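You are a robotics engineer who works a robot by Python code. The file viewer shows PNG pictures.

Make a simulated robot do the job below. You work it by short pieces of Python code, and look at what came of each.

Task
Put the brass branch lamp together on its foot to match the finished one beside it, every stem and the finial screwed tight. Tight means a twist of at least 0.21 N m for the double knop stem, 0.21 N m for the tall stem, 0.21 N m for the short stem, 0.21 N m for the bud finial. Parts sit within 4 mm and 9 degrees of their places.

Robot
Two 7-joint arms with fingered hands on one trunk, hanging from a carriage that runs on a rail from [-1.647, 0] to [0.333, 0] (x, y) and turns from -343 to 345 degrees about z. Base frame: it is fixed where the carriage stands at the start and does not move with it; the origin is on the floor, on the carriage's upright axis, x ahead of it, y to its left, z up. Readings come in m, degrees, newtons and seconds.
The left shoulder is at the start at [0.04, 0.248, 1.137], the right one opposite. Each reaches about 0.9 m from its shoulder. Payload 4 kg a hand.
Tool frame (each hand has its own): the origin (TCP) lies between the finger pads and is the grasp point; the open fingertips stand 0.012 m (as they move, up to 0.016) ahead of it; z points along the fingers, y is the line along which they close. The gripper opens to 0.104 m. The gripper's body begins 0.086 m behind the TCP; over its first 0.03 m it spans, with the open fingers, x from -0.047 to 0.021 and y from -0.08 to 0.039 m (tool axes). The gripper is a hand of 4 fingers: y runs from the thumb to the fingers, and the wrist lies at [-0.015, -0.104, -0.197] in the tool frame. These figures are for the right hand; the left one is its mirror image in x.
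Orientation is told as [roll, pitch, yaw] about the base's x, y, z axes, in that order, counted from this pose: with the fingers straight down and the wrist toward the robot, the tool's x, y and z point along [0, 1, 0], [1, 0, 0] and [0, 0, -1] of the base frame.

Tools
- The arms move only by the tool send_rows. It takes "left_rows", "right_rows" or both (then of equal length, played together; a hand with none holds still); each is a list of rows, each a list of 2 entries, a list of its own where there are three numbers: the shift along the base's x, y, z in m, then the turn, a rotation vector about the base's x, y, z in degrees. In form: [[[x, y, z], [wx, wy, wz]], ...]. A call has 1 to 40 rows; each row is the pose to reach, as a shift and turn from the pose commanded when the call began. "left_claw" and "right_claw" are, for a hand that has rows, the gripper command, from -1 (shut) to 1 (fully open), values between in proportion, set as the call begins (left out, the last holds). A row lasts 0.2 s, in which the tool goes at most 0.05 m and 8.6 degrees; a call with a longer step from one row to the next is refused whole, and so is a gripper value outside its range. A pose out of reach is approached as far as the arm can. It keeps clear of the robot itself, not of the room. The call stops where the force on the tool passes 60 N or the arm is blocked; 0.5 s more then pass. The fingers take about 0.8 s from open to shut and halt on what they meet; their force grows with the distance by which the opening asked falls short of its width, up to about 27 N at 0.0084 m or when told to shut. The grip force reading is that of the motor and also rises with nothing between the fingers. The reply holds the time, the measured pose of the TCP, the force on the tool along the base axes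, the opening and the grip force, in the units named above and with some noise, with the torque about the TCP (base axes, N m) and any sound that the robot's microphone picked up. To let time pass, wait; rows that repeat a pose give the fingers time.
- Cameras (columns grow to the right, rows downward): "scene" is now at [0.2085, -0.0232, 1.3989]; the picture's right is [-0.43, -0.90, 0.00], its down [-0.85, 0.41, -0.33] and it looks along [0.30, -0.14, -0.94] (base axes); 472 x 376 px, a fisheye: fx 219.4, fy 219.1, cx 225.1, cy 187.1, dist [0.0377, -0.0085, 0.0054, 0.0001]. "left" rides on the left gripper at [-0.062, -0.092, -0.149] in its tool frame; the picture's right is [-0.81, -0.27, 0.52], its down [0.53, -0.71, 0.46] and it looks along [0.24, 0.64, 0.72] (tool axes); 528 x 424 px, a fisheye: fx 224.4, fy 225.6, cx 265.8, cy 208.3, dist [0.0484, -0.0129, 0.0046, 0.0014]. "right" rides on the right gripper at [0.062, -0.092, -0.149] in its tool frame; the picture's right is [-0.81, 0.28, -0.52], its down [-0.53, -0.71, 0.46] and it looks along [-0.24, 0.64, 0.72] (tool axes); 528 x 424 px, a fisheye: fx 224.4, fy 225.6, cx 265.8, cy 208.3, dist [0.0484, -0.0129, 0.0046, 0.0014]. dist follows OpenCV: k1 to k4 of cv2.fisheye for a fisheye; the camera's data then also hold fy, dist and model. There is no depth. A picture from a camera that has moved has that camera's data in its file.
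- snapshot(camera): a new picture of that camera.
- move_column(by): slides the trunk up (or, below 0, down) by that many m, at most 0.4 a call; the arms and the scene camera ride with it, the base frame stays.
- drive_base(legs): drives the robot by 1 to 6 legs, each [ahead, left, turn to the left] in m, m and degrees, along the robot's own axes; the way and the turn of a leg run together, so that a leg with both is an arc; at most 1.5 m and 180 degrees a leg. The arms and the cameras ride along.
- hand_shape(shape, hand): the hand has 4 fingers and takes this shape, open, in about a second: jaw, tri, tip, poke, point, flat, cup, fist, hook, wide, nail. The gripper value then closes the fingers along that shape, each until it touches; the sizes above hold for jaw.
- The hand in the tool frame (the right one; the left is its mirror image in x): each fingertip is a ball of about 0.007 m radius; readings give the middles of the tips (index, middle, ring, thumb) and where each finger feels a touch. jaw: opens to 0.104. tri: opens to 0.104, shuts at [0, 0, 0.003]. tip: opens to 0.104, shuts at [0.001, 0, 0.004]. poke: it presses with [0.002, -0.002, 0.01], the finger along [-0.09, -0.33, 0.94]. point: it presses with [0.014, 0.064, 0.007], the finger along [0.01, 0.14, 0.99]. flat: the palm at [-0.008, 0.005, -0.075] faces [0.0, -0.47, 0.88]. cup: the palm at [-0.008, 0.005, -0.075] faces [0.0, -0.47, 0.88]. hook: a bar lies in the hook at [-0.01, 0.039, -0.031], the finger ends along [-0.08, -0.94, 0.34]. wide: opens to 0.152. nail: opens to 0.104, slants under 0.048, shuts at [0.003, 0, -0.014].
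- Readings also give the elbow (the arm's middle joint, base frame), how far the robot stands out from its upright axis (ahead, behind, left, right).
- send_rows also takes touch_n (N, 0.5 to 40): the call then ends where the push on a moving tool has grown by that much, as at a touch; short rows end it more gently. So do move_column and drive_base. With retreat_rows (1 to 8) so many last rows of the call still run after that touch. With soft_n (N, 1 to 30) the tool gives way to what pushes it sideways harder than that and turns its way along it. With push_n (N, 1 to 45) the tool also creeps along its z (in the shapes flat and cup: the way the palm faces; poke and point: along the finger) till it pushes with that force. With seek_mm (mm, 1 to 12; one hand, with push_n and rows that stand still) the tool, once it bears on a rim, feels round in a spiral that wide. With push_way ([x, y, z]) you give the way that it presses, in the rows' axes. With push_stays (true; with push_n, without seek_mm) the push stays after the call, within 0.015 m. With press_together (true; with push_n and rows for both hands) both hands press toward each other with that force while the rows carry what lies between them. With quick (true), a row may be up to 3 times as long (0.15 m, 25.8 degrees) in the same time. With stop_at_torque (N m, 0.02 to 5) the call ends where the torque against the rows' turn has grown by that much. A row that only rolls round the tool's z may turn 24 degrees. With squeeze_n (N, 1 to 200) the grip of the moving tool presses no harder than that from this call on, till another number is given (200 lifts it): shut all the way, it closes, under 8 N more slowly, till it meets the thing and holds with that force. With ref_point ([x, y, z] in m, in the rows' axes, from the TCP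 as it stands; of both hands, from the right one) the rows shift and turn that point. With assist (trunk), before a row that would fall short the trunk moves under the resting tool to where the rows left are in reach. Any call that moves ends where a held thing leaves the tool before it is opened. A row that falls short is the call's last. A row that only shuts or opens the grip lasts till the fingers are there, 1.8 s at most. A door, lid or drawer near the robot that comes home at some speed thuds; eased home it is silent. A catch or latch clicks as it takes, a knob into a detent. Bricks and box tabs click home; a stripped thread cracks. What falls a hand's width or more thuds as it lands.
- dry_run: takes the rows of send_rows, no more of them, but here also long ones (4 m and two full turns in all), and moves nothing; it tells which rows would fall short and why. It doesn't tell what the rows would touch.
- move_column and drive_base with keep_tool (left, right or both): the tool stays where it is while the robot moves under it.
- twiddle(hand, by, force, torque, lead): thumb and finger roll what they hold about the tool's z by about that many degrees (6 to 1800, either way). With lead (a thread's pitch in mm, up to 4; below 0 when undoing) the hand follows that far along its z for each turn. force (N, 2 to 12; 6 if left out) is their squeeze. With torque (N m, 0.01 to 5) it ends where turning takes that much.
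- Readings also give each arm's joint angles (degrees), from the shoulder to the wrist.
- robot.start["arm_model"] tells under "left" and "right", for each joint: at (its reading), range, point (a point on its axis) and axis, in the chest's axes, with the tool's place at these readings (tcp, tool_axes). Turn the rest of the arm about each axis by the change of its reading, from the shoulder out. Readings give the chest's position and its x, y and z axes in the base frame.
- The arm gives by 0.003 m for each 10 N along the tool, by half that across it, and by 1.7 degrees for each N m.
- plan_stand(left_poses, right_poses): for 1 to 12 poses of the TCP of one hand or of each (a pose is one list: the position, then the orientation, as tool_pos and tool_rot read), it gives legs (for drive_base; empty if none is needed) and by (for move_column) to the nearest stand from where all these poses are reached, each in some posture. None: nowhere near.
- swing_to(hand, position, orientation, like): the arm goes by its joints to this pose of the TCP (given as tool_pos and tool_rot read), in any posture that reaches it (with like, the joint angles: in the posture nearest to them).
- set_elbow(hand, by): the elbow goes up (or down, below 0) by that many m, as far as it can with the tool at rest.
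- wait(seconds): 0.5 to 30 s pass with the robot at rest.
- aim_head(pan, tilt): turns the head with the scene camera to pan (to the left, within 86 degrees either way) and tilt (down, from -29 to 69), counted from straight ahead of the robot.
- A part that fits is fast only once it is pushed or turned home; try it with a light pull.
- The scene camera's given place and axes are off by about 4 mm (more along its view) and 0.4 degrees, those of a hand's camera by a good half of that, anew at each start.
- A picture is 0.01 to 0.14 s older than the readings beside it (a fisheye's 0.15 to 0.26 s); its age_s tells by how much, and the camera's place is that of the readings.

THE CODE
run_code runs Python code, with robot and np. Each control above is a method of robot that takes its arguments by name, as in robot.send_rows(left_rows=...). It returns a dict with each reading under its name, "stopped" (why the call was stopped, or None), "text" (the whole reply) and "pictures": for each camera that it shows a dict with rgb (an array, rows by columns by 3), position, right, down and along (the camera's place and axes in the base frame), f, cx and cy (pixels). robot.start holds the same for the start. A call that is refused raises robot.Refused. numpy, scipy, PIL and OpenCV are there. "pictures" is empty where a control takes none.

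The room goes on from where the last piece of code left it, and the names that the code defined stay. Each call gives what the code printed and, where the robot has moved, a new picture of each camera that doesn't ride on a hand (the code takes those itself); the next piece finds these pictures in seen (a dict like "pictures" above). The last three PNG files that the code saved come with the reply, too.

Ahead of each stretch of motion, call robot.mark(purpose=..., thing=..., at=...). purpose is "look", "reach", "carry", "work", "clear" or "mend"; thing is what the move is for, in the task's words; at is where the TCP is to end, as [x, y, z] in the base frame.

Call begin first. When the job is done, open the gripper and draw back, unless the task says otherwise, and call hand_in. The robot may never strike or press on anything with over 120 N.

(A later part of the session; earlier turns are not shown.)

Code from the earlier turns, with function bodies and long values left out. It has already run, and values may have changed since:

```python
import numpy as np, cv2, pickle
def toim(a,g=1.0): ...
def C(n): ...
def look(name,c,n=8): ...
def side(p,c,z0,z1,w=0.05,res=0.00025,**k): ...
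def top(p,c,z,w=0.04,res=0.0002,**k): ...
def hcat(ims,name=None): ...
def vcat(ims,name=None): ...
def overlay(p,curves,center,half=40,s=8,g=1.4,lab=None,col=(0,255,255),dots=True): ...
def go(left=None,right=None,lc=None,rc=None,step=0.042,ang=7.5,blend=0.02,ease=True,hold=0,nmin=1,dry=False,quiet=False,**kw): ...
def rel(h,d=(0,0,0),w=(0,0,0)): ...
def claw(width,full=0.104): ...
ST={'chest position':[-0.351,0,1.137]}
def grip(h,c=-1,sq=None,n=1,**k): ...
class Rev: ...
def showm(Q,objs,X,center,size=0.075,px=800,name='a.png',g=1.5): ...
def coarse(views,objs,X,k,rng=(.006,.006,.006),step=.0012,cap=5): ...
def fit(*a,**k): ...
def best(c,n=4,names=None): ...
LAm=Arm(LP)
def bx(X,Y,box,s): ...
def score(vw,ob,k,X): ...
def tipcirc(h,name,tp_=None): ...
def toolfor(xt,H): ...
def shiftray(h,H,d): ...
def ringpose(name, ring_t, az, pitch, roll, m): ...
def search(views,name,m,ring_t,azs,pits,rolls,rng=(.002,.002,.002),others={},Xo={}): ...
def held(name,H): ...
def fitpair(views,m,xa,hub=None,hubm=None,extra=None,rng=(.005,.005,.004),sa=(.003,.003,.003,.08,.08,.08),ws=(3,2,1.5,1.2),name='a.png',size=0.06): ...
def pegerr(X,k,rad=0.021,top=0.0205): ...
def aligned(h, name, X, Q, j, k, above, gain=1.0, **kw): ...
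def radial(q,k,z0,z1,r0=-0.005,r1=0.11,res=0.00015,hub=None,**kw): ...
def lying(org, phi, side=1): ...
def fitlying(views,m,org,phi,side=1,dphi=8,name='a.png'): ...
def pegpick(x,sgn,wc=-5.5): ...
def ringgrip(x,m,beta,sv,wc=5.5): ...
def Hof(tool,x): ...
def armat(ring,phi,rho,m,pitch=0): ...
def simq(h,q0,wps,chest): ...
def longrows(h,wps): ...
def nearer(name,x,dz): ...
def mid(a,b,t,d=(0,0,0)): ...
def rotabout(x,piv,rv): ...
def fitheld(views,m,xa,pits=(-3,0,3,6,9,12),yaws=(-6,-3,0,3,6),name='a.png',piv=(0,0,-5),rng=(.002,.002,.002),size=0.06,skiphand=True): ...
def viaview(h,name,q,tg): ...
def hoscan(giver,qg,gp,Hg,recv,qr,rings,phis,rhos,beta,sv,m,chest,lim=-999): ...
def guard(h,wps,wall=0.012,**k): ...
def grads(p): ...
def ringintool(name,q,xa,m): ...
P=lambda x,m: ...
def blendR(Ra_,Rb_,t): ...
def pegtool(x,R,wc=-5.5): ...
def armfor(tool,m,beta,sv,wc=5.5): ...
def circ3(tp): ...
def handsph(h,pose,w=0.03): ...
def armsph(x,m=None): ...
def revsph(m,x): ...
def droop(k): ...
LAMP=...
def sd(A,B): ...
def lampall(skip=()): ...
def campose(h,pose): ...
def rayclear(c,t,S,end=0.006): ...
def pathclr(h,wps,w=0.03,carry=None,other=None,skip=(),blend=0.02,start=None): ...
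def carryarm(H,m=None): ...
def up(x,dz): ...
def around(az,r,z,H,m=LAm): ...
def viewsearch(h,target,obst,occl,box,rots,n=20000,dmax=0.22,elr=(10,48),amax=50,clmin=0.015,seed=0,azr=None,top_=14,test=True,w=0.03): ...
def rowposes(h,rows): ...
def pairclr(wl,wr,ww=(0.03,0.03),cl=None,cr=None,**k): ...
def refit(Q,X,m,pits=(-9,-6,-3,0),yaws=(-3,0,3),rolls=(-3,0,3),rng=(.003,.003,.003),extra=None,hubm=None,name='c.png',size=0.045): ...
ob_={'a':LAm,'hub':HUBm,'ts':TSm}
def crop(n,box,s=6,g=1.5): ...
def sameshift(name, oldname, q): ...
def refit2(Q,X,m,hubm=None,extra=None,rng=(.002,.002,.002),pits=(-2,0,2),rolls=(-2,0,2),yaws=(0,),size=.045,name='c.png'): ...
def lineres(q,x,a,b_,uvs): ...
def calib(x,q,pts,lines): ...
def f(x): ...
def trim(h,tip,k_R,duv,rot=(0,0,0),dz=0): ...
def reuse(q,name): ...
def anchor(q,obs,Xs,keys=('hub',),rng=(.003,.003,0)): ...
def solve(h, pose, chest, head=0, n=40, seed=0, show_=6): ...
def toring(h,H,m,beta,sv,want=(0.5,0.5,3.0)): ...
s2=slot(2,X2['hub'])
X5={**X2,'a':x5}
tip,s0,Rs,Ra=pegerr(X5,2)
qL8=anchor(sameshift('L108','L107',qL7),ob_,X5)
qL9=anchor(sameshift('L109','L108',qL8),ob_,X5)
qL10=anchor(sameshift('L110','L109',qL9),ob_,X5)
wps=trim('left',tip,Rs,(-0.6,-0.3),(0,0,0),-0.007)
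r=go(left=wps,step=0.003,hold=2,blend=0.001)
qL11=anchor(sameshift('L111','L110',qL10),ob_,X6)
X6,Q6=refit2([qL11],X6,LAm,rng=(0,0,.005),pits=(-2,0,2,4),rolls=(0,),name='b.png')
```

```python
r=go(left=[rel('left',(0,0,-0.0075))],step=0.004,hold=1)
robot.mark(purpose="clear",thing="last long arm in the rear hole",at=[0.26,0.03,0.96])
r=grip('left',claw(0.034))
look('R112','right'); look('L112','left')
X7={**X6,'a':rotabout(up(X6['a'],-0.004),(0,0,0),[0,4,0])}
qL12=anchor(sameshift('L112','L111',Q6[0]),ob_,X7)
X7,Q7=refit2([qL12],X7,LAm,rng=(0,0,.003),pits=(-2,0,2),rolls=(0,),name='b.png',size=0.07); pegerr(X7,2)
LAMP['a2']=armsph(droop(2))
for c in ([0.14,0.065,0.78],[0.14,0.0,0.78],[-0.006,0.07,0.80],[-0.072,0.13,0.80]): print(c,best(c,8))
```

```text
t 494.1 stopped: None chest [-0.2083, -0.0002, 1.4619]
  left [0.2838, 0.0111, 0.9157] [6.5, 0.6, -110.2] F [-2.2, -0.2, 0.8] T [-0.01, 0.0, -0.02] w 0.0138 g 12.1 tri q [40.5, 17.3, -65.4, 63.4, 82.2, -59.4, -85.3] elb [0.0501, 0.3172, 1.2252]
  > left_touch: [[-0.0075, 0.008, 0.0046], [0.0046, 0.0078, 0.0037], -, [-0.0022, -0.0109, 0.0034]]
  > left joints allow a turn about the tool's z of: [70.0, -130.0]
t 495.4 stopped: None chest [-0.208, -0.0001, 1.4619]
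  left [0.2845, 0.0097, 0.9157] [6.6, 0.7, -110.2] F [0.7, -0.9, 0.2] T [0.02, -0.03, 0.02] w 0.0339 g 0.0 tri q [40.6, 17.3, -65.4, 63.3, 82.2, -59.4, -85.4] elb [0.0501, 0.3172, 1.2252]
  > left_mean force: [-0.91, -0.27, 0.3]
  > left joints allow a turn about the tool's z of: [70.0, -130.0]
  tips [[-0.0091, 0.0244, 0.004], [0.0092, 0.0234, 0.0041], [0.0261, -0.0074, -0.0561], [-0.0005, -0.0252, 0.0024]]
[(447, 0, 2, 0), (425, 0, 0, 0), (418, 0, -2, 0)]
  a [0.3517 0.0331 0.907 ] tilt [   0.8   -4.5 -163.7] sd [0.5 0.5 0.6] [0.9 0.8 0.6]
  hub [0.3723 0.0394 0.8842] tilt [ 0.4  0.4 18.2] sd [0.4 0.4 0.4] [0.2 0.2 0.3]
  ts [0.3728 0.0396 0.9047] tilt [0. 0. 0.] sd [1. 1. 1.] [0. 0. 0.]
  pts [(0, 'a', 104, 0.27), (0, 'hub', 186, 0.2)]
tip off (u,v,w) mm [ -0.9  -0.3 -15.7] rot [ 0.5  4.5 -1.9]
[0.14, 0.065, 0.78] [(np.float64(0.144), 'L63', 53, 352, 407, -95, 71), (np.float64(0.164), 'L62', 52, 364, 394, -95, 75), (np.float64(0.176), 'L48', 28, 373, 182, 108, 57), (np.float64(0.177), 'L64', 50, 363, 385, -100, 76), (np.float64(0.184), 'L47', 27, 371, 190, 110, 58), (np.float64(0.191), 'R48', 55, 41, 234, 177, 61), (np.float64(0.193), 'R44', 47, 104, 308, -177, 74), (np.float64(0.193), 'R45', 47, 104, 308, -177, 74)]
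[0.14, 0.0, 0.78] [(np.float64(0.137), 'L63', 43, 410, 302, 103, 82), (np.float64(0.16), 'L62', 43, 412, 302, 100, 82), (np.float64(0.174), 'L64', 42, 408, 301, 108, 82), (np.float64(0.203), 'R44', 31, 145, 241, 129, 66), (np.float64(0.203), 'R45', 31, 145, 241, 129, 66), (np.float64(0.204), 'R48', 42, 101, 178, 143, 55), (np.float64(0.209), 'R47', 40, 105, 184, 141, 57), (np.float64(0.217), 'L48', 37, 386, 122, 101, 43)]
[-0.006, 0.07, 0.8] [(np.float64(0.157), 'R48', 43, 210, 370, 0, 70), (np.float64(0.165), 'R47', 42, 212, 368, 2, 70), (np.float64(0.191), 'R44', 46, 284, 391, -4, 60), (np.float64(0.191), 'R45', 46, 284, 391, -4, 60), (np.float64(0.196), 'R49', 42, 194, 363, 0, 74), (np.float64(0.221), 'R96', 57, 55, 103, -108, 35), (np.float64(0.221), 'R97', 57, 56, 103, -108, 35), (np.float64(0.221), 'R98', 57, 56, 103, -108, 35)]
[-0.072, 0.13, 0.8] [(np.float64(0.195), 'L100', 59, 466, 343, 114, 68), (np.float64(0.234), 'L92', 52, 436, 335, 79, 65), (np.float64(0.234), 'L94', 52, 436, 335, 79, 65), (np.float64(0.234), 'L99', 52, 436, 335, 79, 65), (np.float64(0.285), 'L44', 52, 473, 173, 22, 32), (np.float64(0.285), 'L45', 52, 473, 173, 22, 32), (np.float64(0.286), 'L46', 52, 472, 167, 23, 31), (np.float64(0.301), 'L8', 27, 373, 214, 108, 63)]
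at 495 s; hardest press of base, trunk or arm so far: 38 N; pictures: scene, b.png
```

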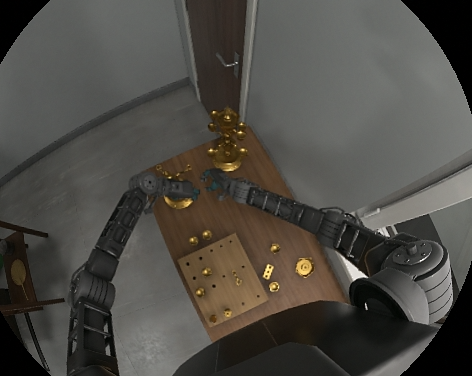

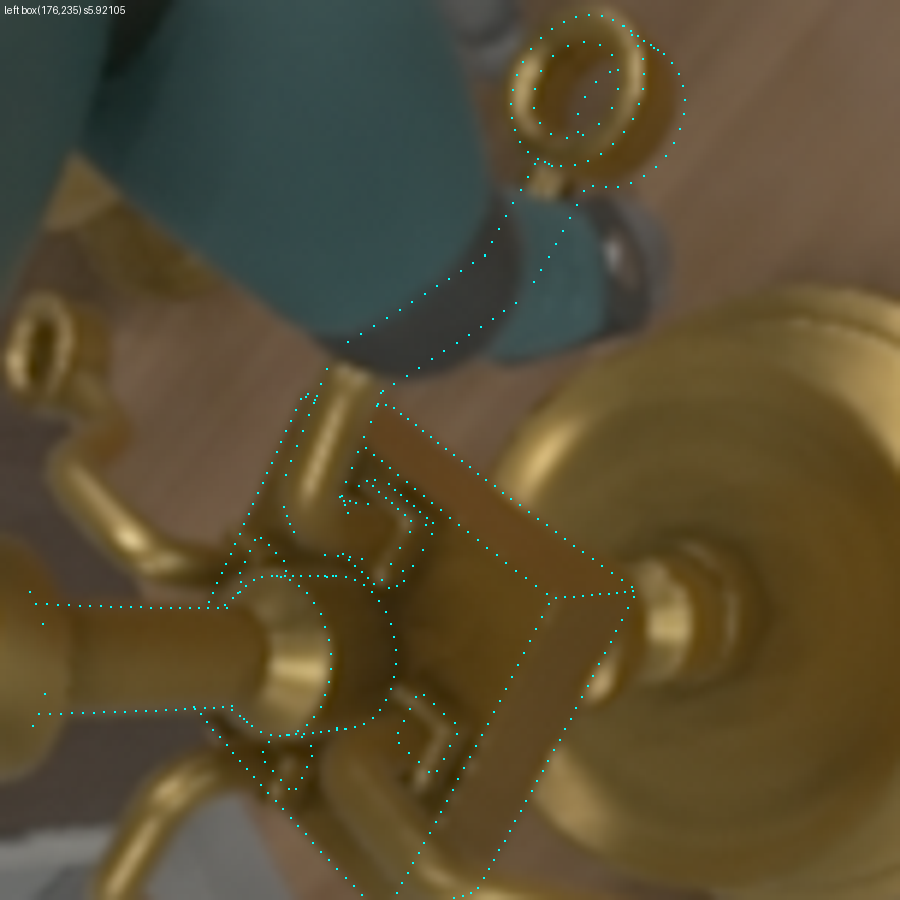

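```python
def lowviews(c,n=6,elmax=45,dmax=0.33):
    o=best(c,400); return [(float(t[0]),)+t[1:] for t in o if t[6]<elmax and t[0]<dmax][:n]
for c in ([0.14,0.065,0.78],[0.14,0.0,0.78],[-0.006,0.07,0.80],[-0.072,0.13,0.80],[-0.04,-0.24,0.78],[-0.185,-0.16,0.78]): print(c,lowviews(c,10))
ims=[]
for n,c in (('L63',[0.14,0.0]),('L63',[0.14,0.065]),('R48',[-0.006,0.07]),('L100',[-0.072,0.13])):
    ims.append(top(C(n),c,0.795 if c[0]>0 else 0.805,w=0.04,res=0.0002,lab=n))
hcat(ims,'c.png')
```

```text
[0.14, 0.065, 0.78] [(0.3, 'R96', 39, 176, 80, -140, 29), (0.3, 'R97', 39, 177, 80, -140, 29), (0.3, 'R98', 39, 177, 80, -140, 29), (0.31, 'R95', 36, 172, 97, -140, 33), (0.316, 'R99', 37, 169, 97, -139, 34), (0.317, 'R32', 55, 106, 49, -134, 27), (0.318, 'R100', 58, 100, 377, -115, 25), (0.318, 'R101', 58, 101, 377, -115, 25), (0.318, 'R102', 58, 100, 377, -115, 25), (0.318, 'R103', 58, 101, 376, -115, 25)]
[0.14, 0.0, 0.78] [(0.217, 'L48', 37, 386, 122, 101, 43), (0.269, 'R96', 28, 214, 109, -153, 33), (0.269, 'R97', 28, 214, 109, -153, 33), (0.269, 'R98', 28, 214, 110, -153, 33), (0.279, 'R32', 45, 145, 71, -145, 31), (0.28, 'R95', 25, 207, 127, -153, 38), (0.281, 'L44', 11, 260, 163, 87, 38), (0.281, 'L45', 11, 260, 163, 87, 38), (0.282, 'L46', 13, 260, 158, 87, 37), (0.286, 'R99', 26, 203, 125, -152, 38)]
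[-0.006, 0.07, 0.8] [(0.221, 'R96', 57, 55, 103, -108, 35), (0.221, 'R97', 57, 56, 103, -108, 35), (0.221, 'R98', 57, 56, 103, -108, 35), (0.233, 'R95', 55, 58, 128, -107, 40), (0.241, 'R99', 55, 57, 126, -107, 40), (0.265, 'R93', 48, 134, 65, -106, 26), (0.266, 'L44', 36, 398, 152, 44, 35), (0.266, 'L45', 36, 398, 152, 44, 35), (0.268, 'L46', 37, 397, 146, 44, 34), (0.281, 'R92', 45, 132, 83, -107, 30)]
[-0.072, 0.13, 0.8] [(0.285, 'L44', 52, 473, 173, 22, 32), (0.285, 'L45', 52, 473, 173, 22, 32), (0.286, 'L46', 52, 472, 167, 23, 31), (0.311, 'R93', 62, 71, 39, -90, 22), (0.315, 'L6', 39, 168, 328, -154, 36), (0.316, 'L43', 50, 466, 190, 21, 36), (0.325, 'R92', 60, 73, 58, -91, 26), (0.327, 'R94', 60, 68, 58, -88, 28)]
[-0.04, -0.24, 0.78] []
[-0.185, -0.16, 0.78] [(0.297, 'L6', 23, 331, 146, 123, 44)]
at 495 s; hardest press of base, trunk or arm so far: 38 N; pictures: c.png
```

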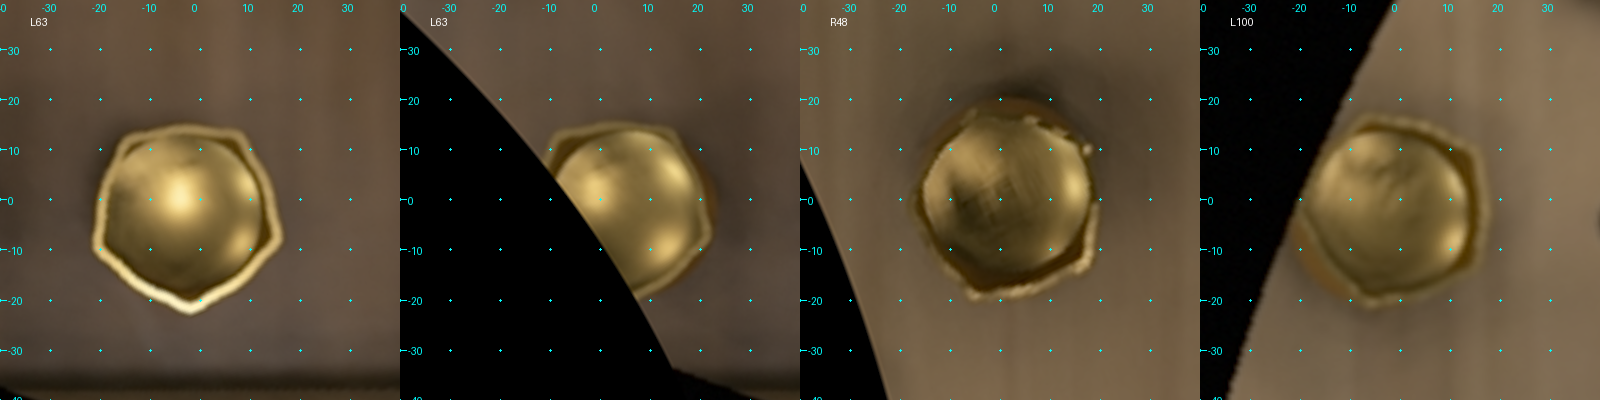

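```python
ims=[]
for c in ([-0.04,-0.24,0.79],[-0.185,-0.16,0.79]):
    o=best(c,5); print([(float(t[0]),)+t[1:] for t in o])
    for t in o[:3]: ims.append(top(C(t[1]),c,0.79,w=0.04,res=0.0003,lab=t[1]))
row1=hcat(ims); rows=[row1]
for r_,z_,azs in((0.093,0.94,(110,200,20,290)),(0.071,1.05,(200,20))):
    ims=[]
    for az in azs:
        c=[0.4385+r_*np.cos(np.radians(az)),-0.2402+r_*np.sin(np.radians(az)),z_]; o=best(c,400); o=[t for t in o if t[6]>25][:3]; print(az,[(float(t[0]),)+t[1:] for t in o])
        for t in o[:(2 if r_>0.08 else 3)]: ims.append(top(C(t[1]),c,z_,w=0.04,res=0.0004 if r_>0.08 else 0.0003,lab=t[1]))
    rows.append(hcat(ims))
vcat(rows,'c.png')
```

```text
[(0.168, 'R32', 39, 291, 361, 99, 52), (0.174, 'R92', 51, 240, 412, 115, 60), (0.195, 'R96', 51, 329, 406, 99, 45), (0.195, 'R97', 51, 329, 406, 99, 45), (0.195, 'R98', 51, 329, 406, 99, 45)]
[(0.26, 'L32', 13, 316, 195, 137, 53), (0.29, 'L6', 23, 328, 141, 123, 42), (0.327, 'L31', 18, 335, 223, 137, 61), (0.348, 'L5', 21, 343, 175, 124, 52), (0.357, 'L7', 21, 345, 180, 124, 53)]
110 [(0.228, 'R71', 31, 374, 269, 122, 39), (0.24, 'R70', 29, 361, 273, 122, 42), (0.241, 'R69', 29, 358, 274, 123, 43)]
200 [(0.308, 'R71', 53, 439, 339, 98, 28), (0.317, 'R69', 51, 424, 340, 98, 31), (0.317, 'R70', 51, 426, 340, 98, 30)]
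20 [(0.329, 'R71', 33, 397, 199, 136, 26), (0.338, 'R70', 31, 388, 205, 136, 28), (0.339, 'R69', 30, 385, 206, 136, 29)]
290 [(0.429, 'R0', 49, 367, 380, 94, 35), (0.604, 'S0', 25, 287, 112, 131, 49), (0.771, 'R3', 19, 340, 192, 149, 29)]
200 [(0.448, 'S0', 26, 301, 124, 124, 50), (0.661, 'S1', 40, 224, 32, 155, 31), (0.682, 'S14', 27, 236, 82, 151, 44)]
20 [(0.281, 'R0', 46, 395, 341, 105, 29), (0.491, 'S0', 27, 248, 85, 147, 44), (0.755, 'S1', 44, 191, 18, 163, 27)]
at 495 s; hardest press of base, trunk or arm so far: 38 N; pictures: c.png
```

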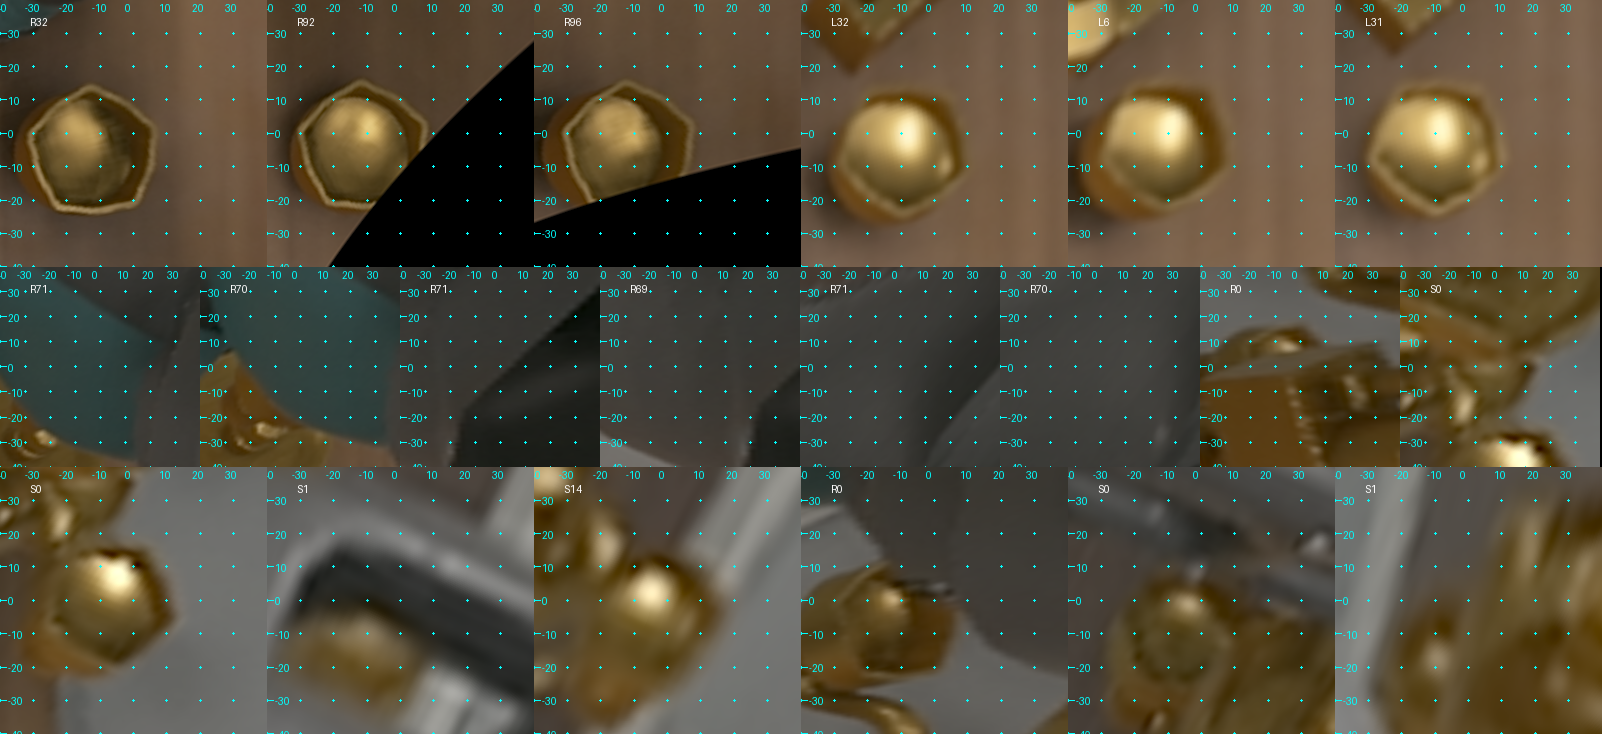

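```python
def unocc(c,n=6,elmin=-90):
    o=[]
    for t in best(c,600):
        if t[6]<elmin: continue
        p=C(t[1]); u,v=t[3],t[4]; a=p['rgb'][max(v-3,0):v+4,max(u-3,0):u+4].reshape(-1,3).mean(0)+2
        if a[0]/a[2]>1.6: o.append((float(t[0]),)+t[1:])
    return o[:n]
ims=[]
for c in ([0.4385-0.087,-0.2402-0.032,0.93],[0.4385-0.032,-0.2402+0.087,0.93],[0.4385-0.067,-0.2402-0.024,1.04]):
    o=unocc(c,12); print(o)
look('S112','scene')
FL=np.array([0.4385,-0.2402,0.98])
hcat([overlay(C('S0'),[],FL,60,7,lab='S0'),overlay(C('S112'),[],FL,60,7,lab='S112')],'c.png')
toim(C('R112')['rgb'],1.4).resize((1056,848)).save('b.png')
```

```text
[(0.223, 'R72', 44, 406, 97, 120, 6), (0.226, 'R105', 58, 497, 160, 128, 13), (0.226, 'R106', 58, 497, 160, 128, 13), (0.226, 'R107', 58, 497, 160, 128, 13), (0.226, 'R108', 58, 497, 161, 128, 13), (0.226, 'R109', 58, 497, 161, 128, 13), (0.226, 'R110', 58, 497, 161, 128, 13), (0.226, 'R111', 58, 497, 160, 128, 13), (0.226, 'R112', 58, 497, 160, 128, 13), (0.227, 'R73', 49, 420, 83, 120, -1), (0.233, 'R12', 51, 335, 12, 157, -1), (0.233, 'R13', 51, 336, 14, 157, 0)]
[(0.204, 'R108', 33, 354, 111, 164, 15), (0.204, 'R109', 33, 354, 111, 164, 15), (0.205, 'R105', 33, 354, 111, 164, 15), (0.205, 'R106', 33, 354, 111, 164, 15), (0.205, 'R107', 33, 354, 111, 164, 15), (0.205, 'R110', 33, 354, 111, 164, 15), (0.205, 'R111', 33, 354, 111, 164, 15), (0.205, 'R112', 33, 354, 111, 164, 15), (0.211, 'R104', 33, 365, 123, 155, 13), (0.247, 'R62', 30, 226, 96, 144, 30), (0.247, 'R64', 30, 226, 96, 144, 30), (0.254, 'R68', 27, 343, 281, 117, 44)]
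[(0.274, 'R62', 44, 371, 64, 120, 3), (0.274, 'R64', 44, 371, 64, 120, 3), (0.328, 'R61', 48, 456, 171, 122, 2), (0.329, 'R54', 56, 486, 150, 122, -6), (0.33, 'R55', 56, 486, 150, 122, -6), (0.33, 'R56', 56, 486, 150, 122, -6), (0.33, 'R57', 56, 486, 150, 122, -6), (0.33, 'R58', 56, 486, 150, 122, -6), (0.33, 'R59', 56, 486, 150, 122, -6), (0.33, 'R60', 56, 486, 150, 122, -6), (0.398, 'L23', 51, 195, 13, 103, -4), (0.403, 'L104', 41, 106, 164, 106, 8)]
at 495 s; hardest press of base, trunk or arm so far: 38 N; pictures: c.png, b.png
```

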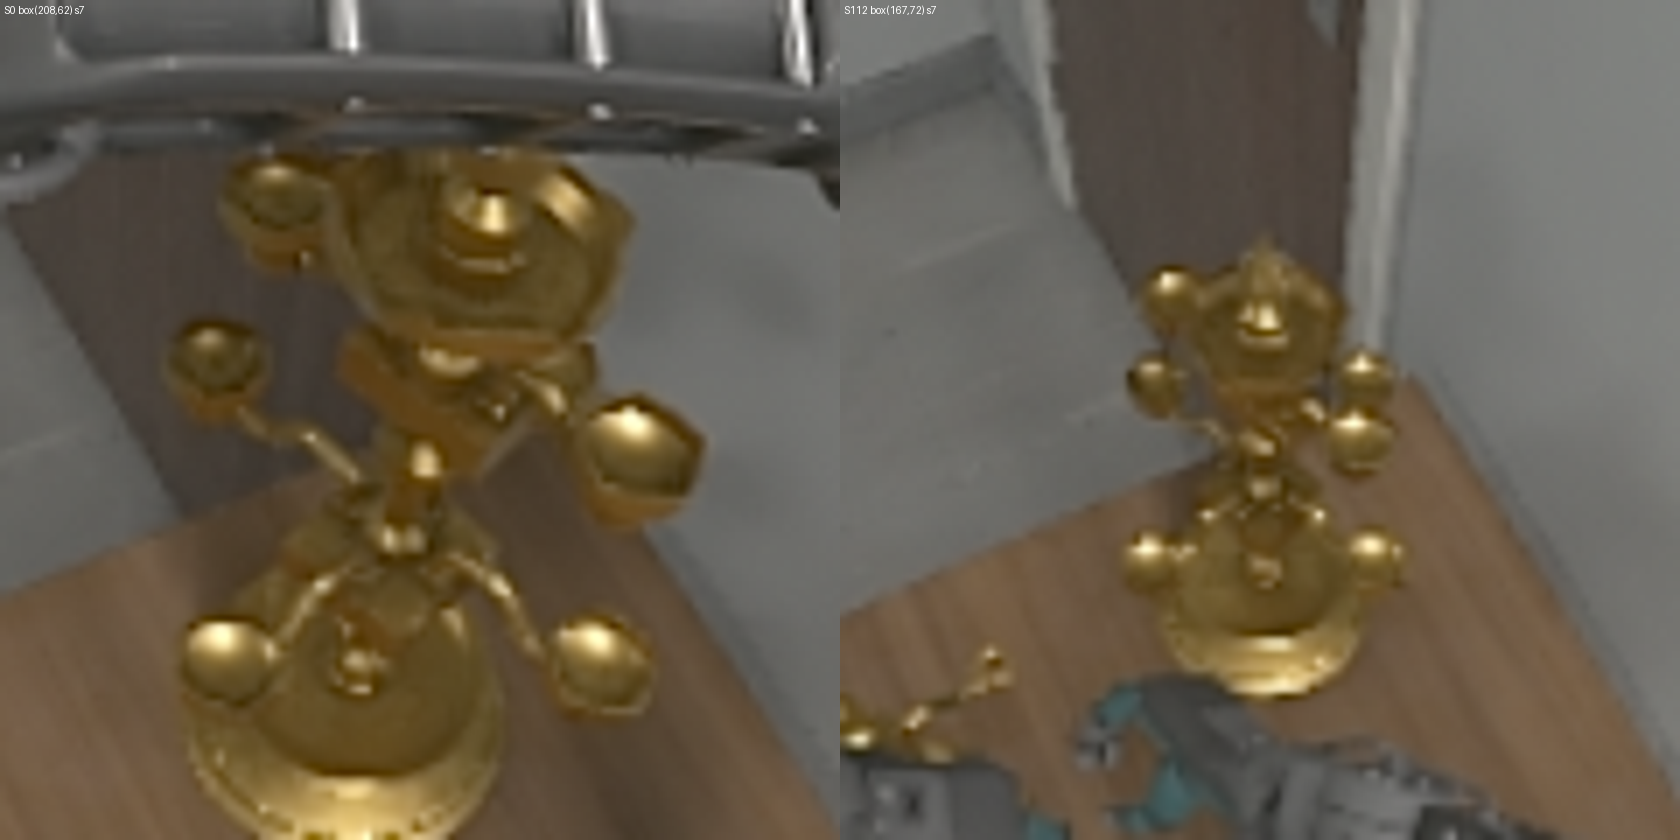

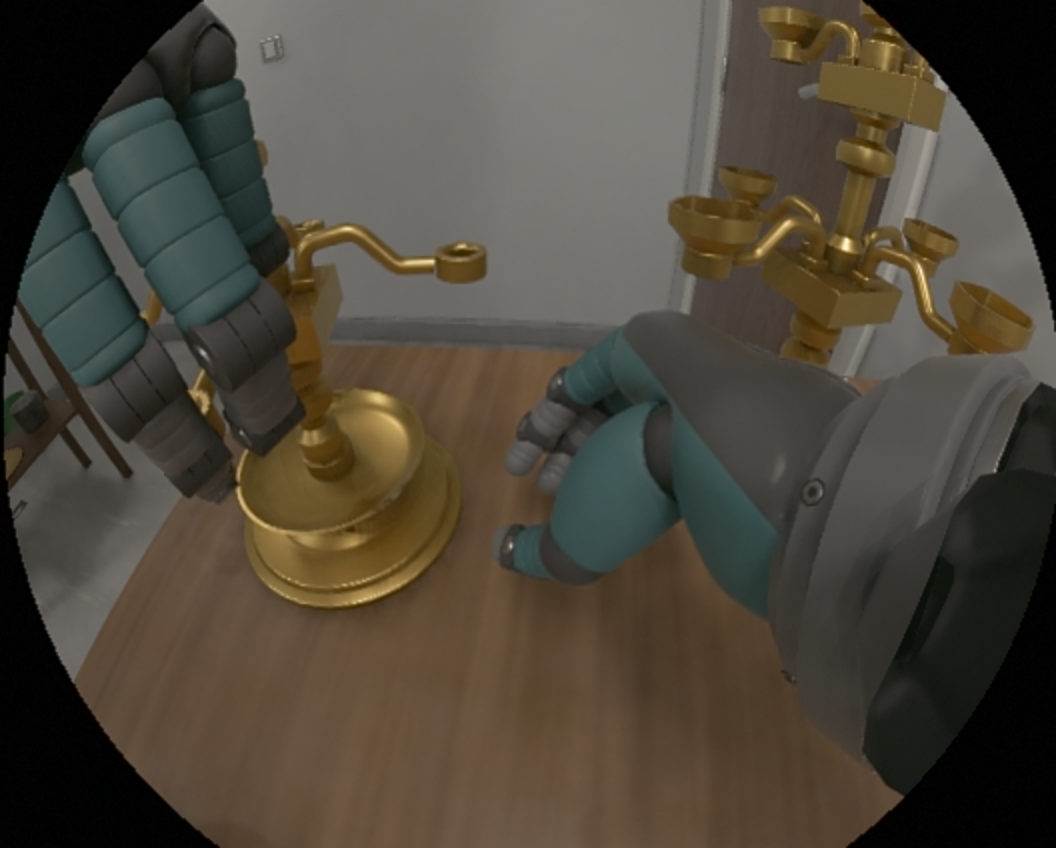

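```python
def fp(r_,az): return [0.4385+r_*np.cos(np.radians(az)),-0.2402+r_*np.sin(np.radians(az))]
r1=[side(C('R112'),fp(0.093,110),0.89,0.96,w=0.035,res=0.00018,lab='fin110',grid=0.005),side(C('R112'),fp(0.093,200),0.89,0.96,w=0.035,res=0.00018,lab='fin200',grid=0.005),side(C('R112'),fp(0.071,20),1.0,1.07,w=0.035,res=0.00018,lab='up20',grid=0.005),side(C('R62'),fp(0.071,200),1.0,1.07,w=0.035,res=0.00018,lab='up200',grid=0.005)]
r2=[side(C(n),c,z,z+0.07,w=0.035,res=0.00018,lab=n,grid=0.005) for n,c,z in(('R96',[0.137,0.003],0.745),('R100',[0.14,0.062],0.745),('R93',[-0.006,0.07],0.76),('R93',[-0.072,0.13],0.76))]
r3=[side(C(n),c,z,z+0.07,w=0.035,res=0.00018,lab=n,grid=0.005) for n,c,z in(('L101',[-0.045,-0.228],0.745),('L101',[-0.19,-0.15],0.745),('L48',[0.137,0.003],0.745),('R100',[-0.072,0.13],0.76))]
vcat([hcat(r1),hcat(r2),hcat(r3)],'c.png')
```

```text
at 495 s; hardest press of base, trunk or arm so far: 38 N; pictures: c.png
```

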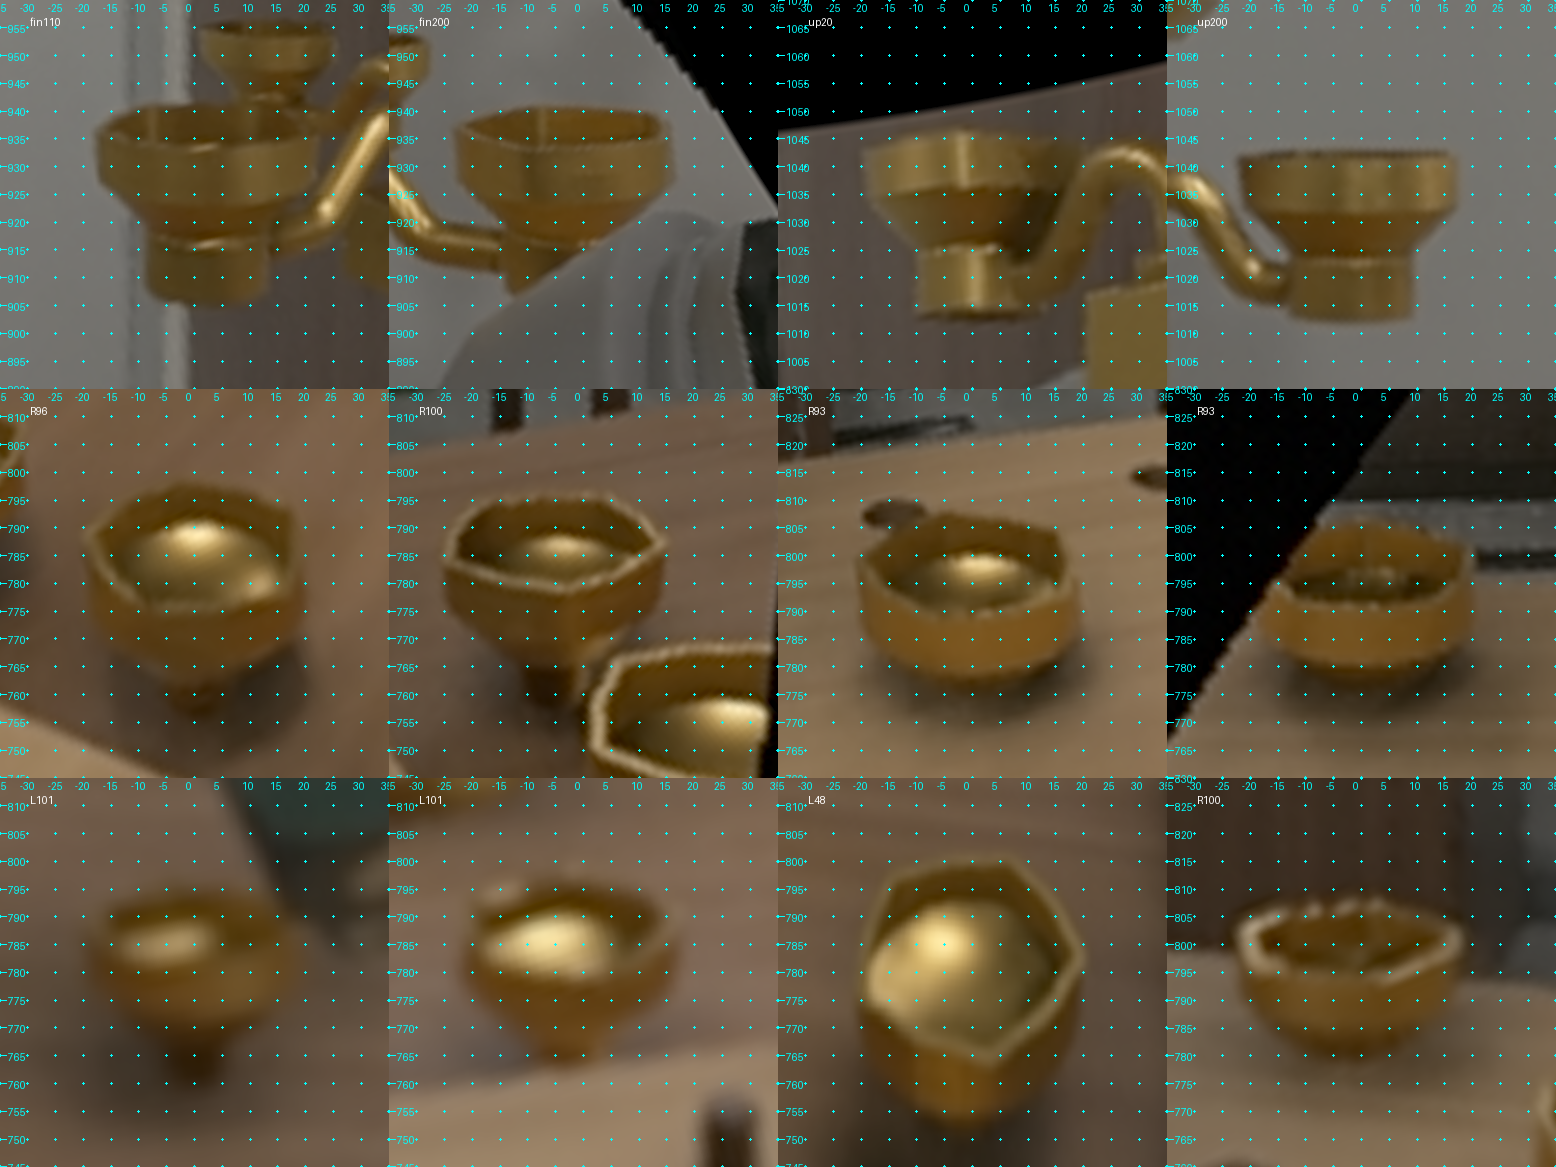

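```python
rows=[]
for r_,z_,az in((0.092,0.9365,110),(0.092,0.9365,200),(0.092,0.9365,20),(0.071,1.0435,200),(0.071,1.0435,20)):
    c=fp(r_,az)+[z_]; o=unocc(c,40,12); seen_=[]; ims=[]
    for t in o:
        key=(round(t[0],2),t[5]//5,t[6]//5)
        if key in seen_: continue
        seen_.append(key); ims.append(top(C(t[1]),c,z_,w=0.033,res=0.00025,lab='%s az%d'%(t[1],az)))
        if len(ims)==6: break
    if ims: rows.append(hcat(ims))
vcat(rows,'c.png')
```

```text
at 495 s; hardest press of base, trunk or arm so far: 38 N; pictures: c.png
```

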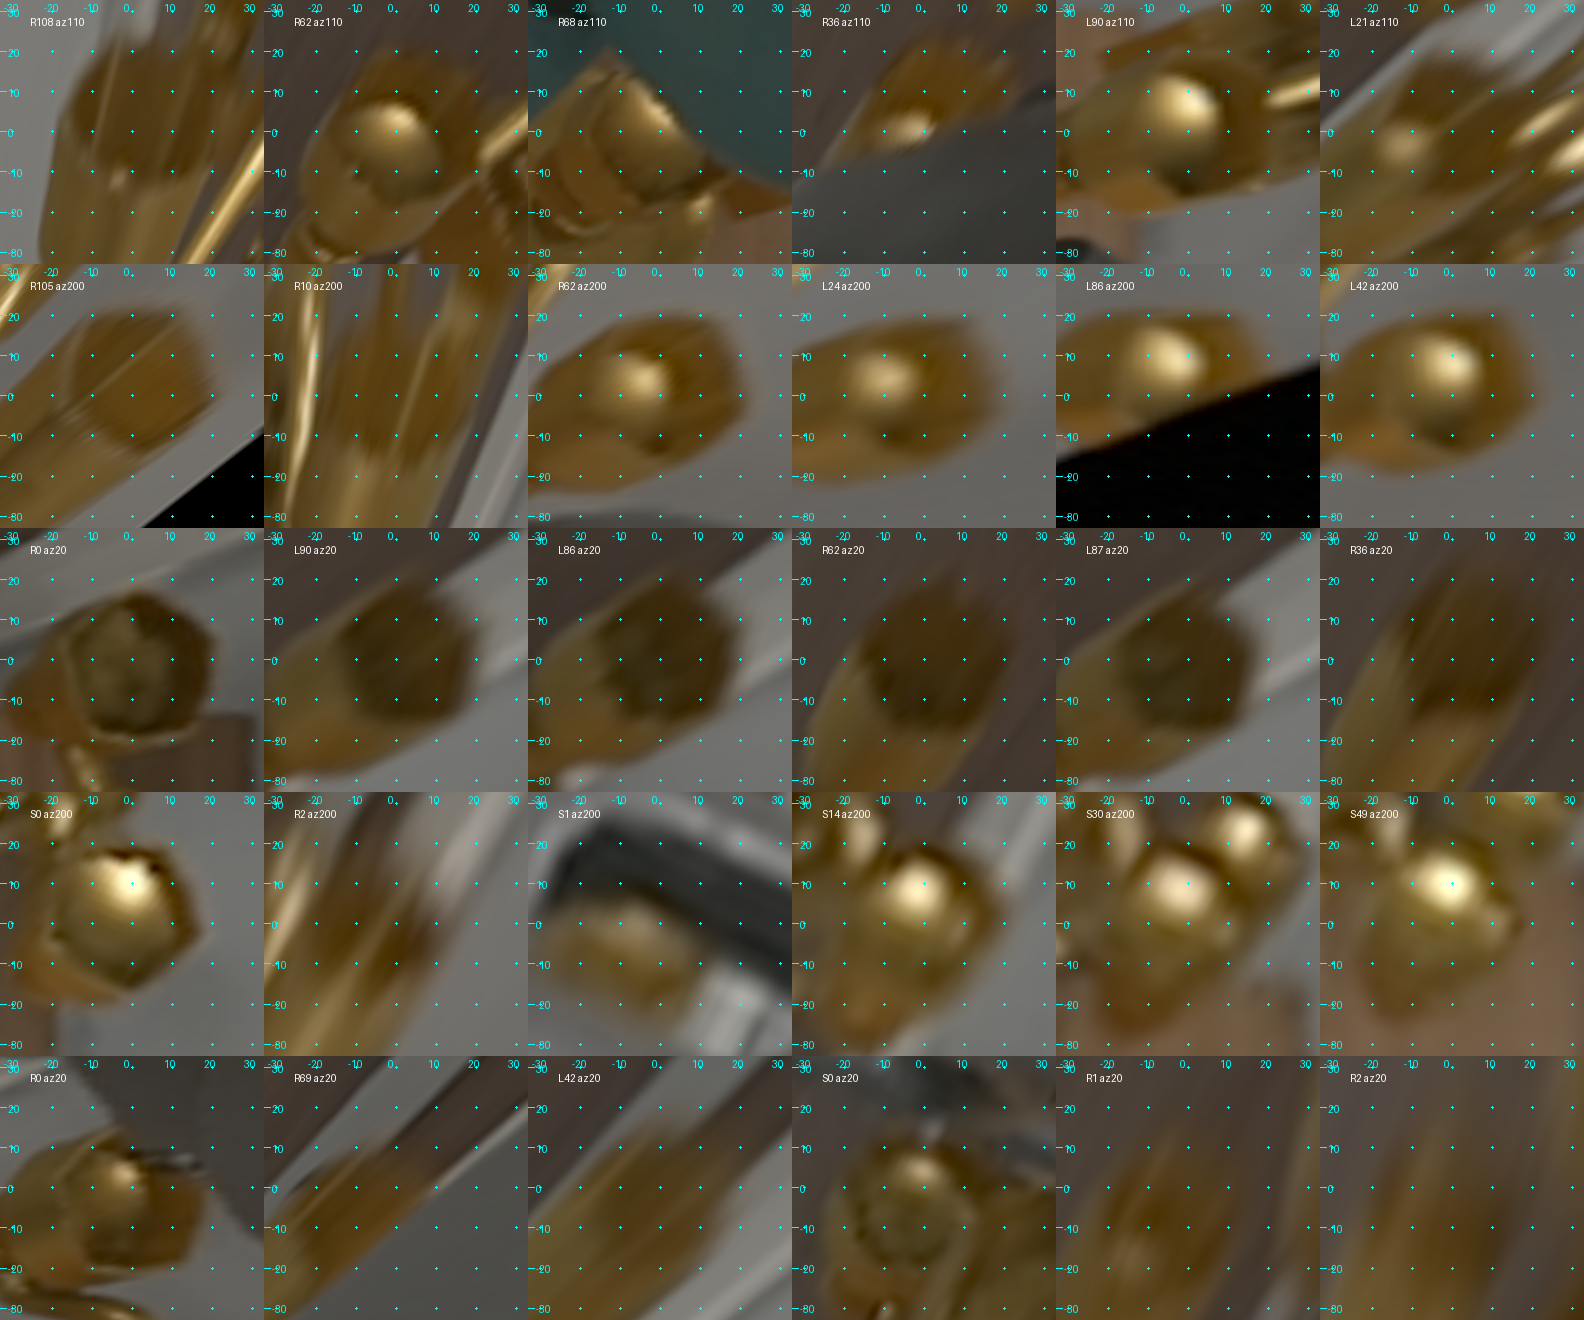

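```python
class Cup:
    def __init__(s,par): s.set(par)
    def set(s,par):
        s.par=dict(par); g=s.par
        s.rev=Rev([[-g['L'],g['rp']],[-0.01,g['rp']],[0,g['r0']],[g['z1'],g['r1']],[g['H']-4,g['r1']]],creases=[[g['z1'],g['r1']]])
    def inside(s,X,m=0.0006):
        g=s.par; r=np.hypot(X[...,0],X[...,1]); z=X[...,2]
        return s.rev.inside(X,m)&~((z>g['z1']/1e3)&(r<(g['r1']-2.5)/1e3))|((z>g['z1']/1e3)&(z<g['H']/1e3-m)&(r>(g['r1']-2.5)/1e3)&(r<(g['r1']-1)/1e3))
    def rim(s,t):
        g=s.par; a=(t%(2*np.pi/5))/(2*np.pi/5)*2-1; return (g['rm']+(g['rc']-g['rm'])*np.abs(a)**2)/1e3
    def pts(s,cam):
        g=s.par; P=[];Tn=[]
        t=(np.arange(60)+.5)/60*2*np.pi
        f=lambda t,dr: np.stack([(s.rim(t)-dr)*np.cos(t),(s.rim(t)-dr)*np.sin(t),g['H']/1e3+0*t],1)
        for dr in(0,g['t']/1e3):
            p=f(t,dr); d=f(t+.01,dr)-f(t-.01,dr); P.append(p); Tn.append(d/np.linalg.norm(d,axis=1)[:,None])
        tt=np.linspace(0,2*np.pi,40,endpoint=False)
        for z,r in((g['z1'],g['r1']),(0,g['r0']),(-g['L'],g['rp'])):
            t2=tt if r>12 else tt[::2]; P.append(np.stack([r*np.cos(t2),r*np.sin(t2),z+0*t2],1)/1e3); Tn.append(np.stack([-np.sin(t2),np.cos(t2),0*t2],1))
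        rho=np.hypot(cam[0],cam[1]); ph=np.arctan2(cam[1],cam[0])
        for (z0,r0),(z1,r1),n in(((-g['L'],g['rp']),(0,g['rp']),6),((0,g['r0']),(g['z1'],g['r1']),5),((g['z1'],g['r1']),(g['z1']+5,g['r1']+.5),3)):
            k=(r1-r0)/(z1-z0); c=np.clip((r0/1e3+k*(cam[2]-z0/1e3))/rho,-.999,.999); z=(z0+(np.arange(n)+.5)/n*(z1-z0)); r=r0+k*(z-z0)
            for sg in(-1,1):
                a=ph+sg*np.arccos(c); P.append(np.stack([r*np.cos(a),r*np.sin(a),z],1)/1e3); d=np.array([k*np.cos(a),k*np.sin(a),1]); Tn.append(np.tile(d/np.linalg.norm(d),(n,1)))
        return np.vstack(P),np.vstack(Tn)
CUPm=Cup(dict(L=10.5,rp=5,r0=10.5,z1=8.5,r1=18,H=19,rc=20,rm=17.3,t=1.8))
def fitcup(names,c,z,yaws=range(0,72,9),name=None,sig=(.002,.002,.002,.002,.002,.1),rng=(.005,.005,0),px=400):
    vw=[C(n) if isinstance(n,str) else n for n in names]; o1={'a':CUPm}; o=[]
    for y in yaws:
        X=coarse(vw,o1,{'a':[c[0],c[1],z,0,0,np.radians(y)]},'a',rng=rng,step=.001); o.append((score(vw,o1,'a',X),X))
    X=max(o,key=lambda t:t[0])[1]
    X,Q=fit(vw,o1,X,{'a':list(sig)},ws=(2.5,2,1.5,1.2),vs=(.0015,.15),skiphand=True)
    return X['a'],Q,showm(Q,o1,X,X['a'][:3]+[0,0,.008],size=0.035,px=px,name=name)
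xA,QA,i1=fitcup(['L63','L48','R96','R44'],[0.137,0.003],0.768)
xB,QB,i2=fitcup(['L48','R44','R96','R100'],[0.139,0.061],0.768)
xC,QC,i3=fitcup(['R48','R44','R96','L44'],[-0.006,0.069],0.783)
xD,QD,i4=fitcup(['L100','L92','L44','L8'],[-0.073,0.131],0.783)
vcat([i1,i2,i3,i4],'c.png')
```

```text
a [0.137  0.004  0.7678] tilt [ 0.  -0.  35.5] sd [0.8 0.8 0.8] [0.1 0.1 0.5]
  pts [(0, 'a', 101, 0.36), (1, 'a', 143, 0.36), (2, 'a', 162, 0.39), (3, 'a', 133, 0.38)]
  a [0.1373 0.0663 0.7683] tilt [-0.  -0.  36.6] sd [0.8 0.8 0.8] [0.1 0.1 0.7]
  pts [(0, 'a', 116, 0.43), (1, 'a', 130, 0.35), (2, 'a', 167, 0.34), (3, 'a', 179, 0.39)]
  a [-0.0065  0.0688  0.784 ] tilt [-0.   0.  19.2] sd [0.8 0.8 0.8] [0.1 0.1 0.5]
  pts [(0, 'a', 126, 0.43), (1, 'a', 129, 0.32), (2, 'a', 160, 0.44), (3, 'a', 128, 0.51)]
  a [-0.0705  0.1304  0.7831] tilt [ 0.   0.  17.2] sd [0.8 0.8 0.9] [0.1 0.1 0.7]
  pts [(0, 'a', 98, 0.3), (1, 'a', 121, 0.38), (2, 'a', 139, 0.44), (3, 'a', 133, 0.46)]
at 495 s; hardest press of base, trunk or arm so far: 38 N; pictures: c.png
```

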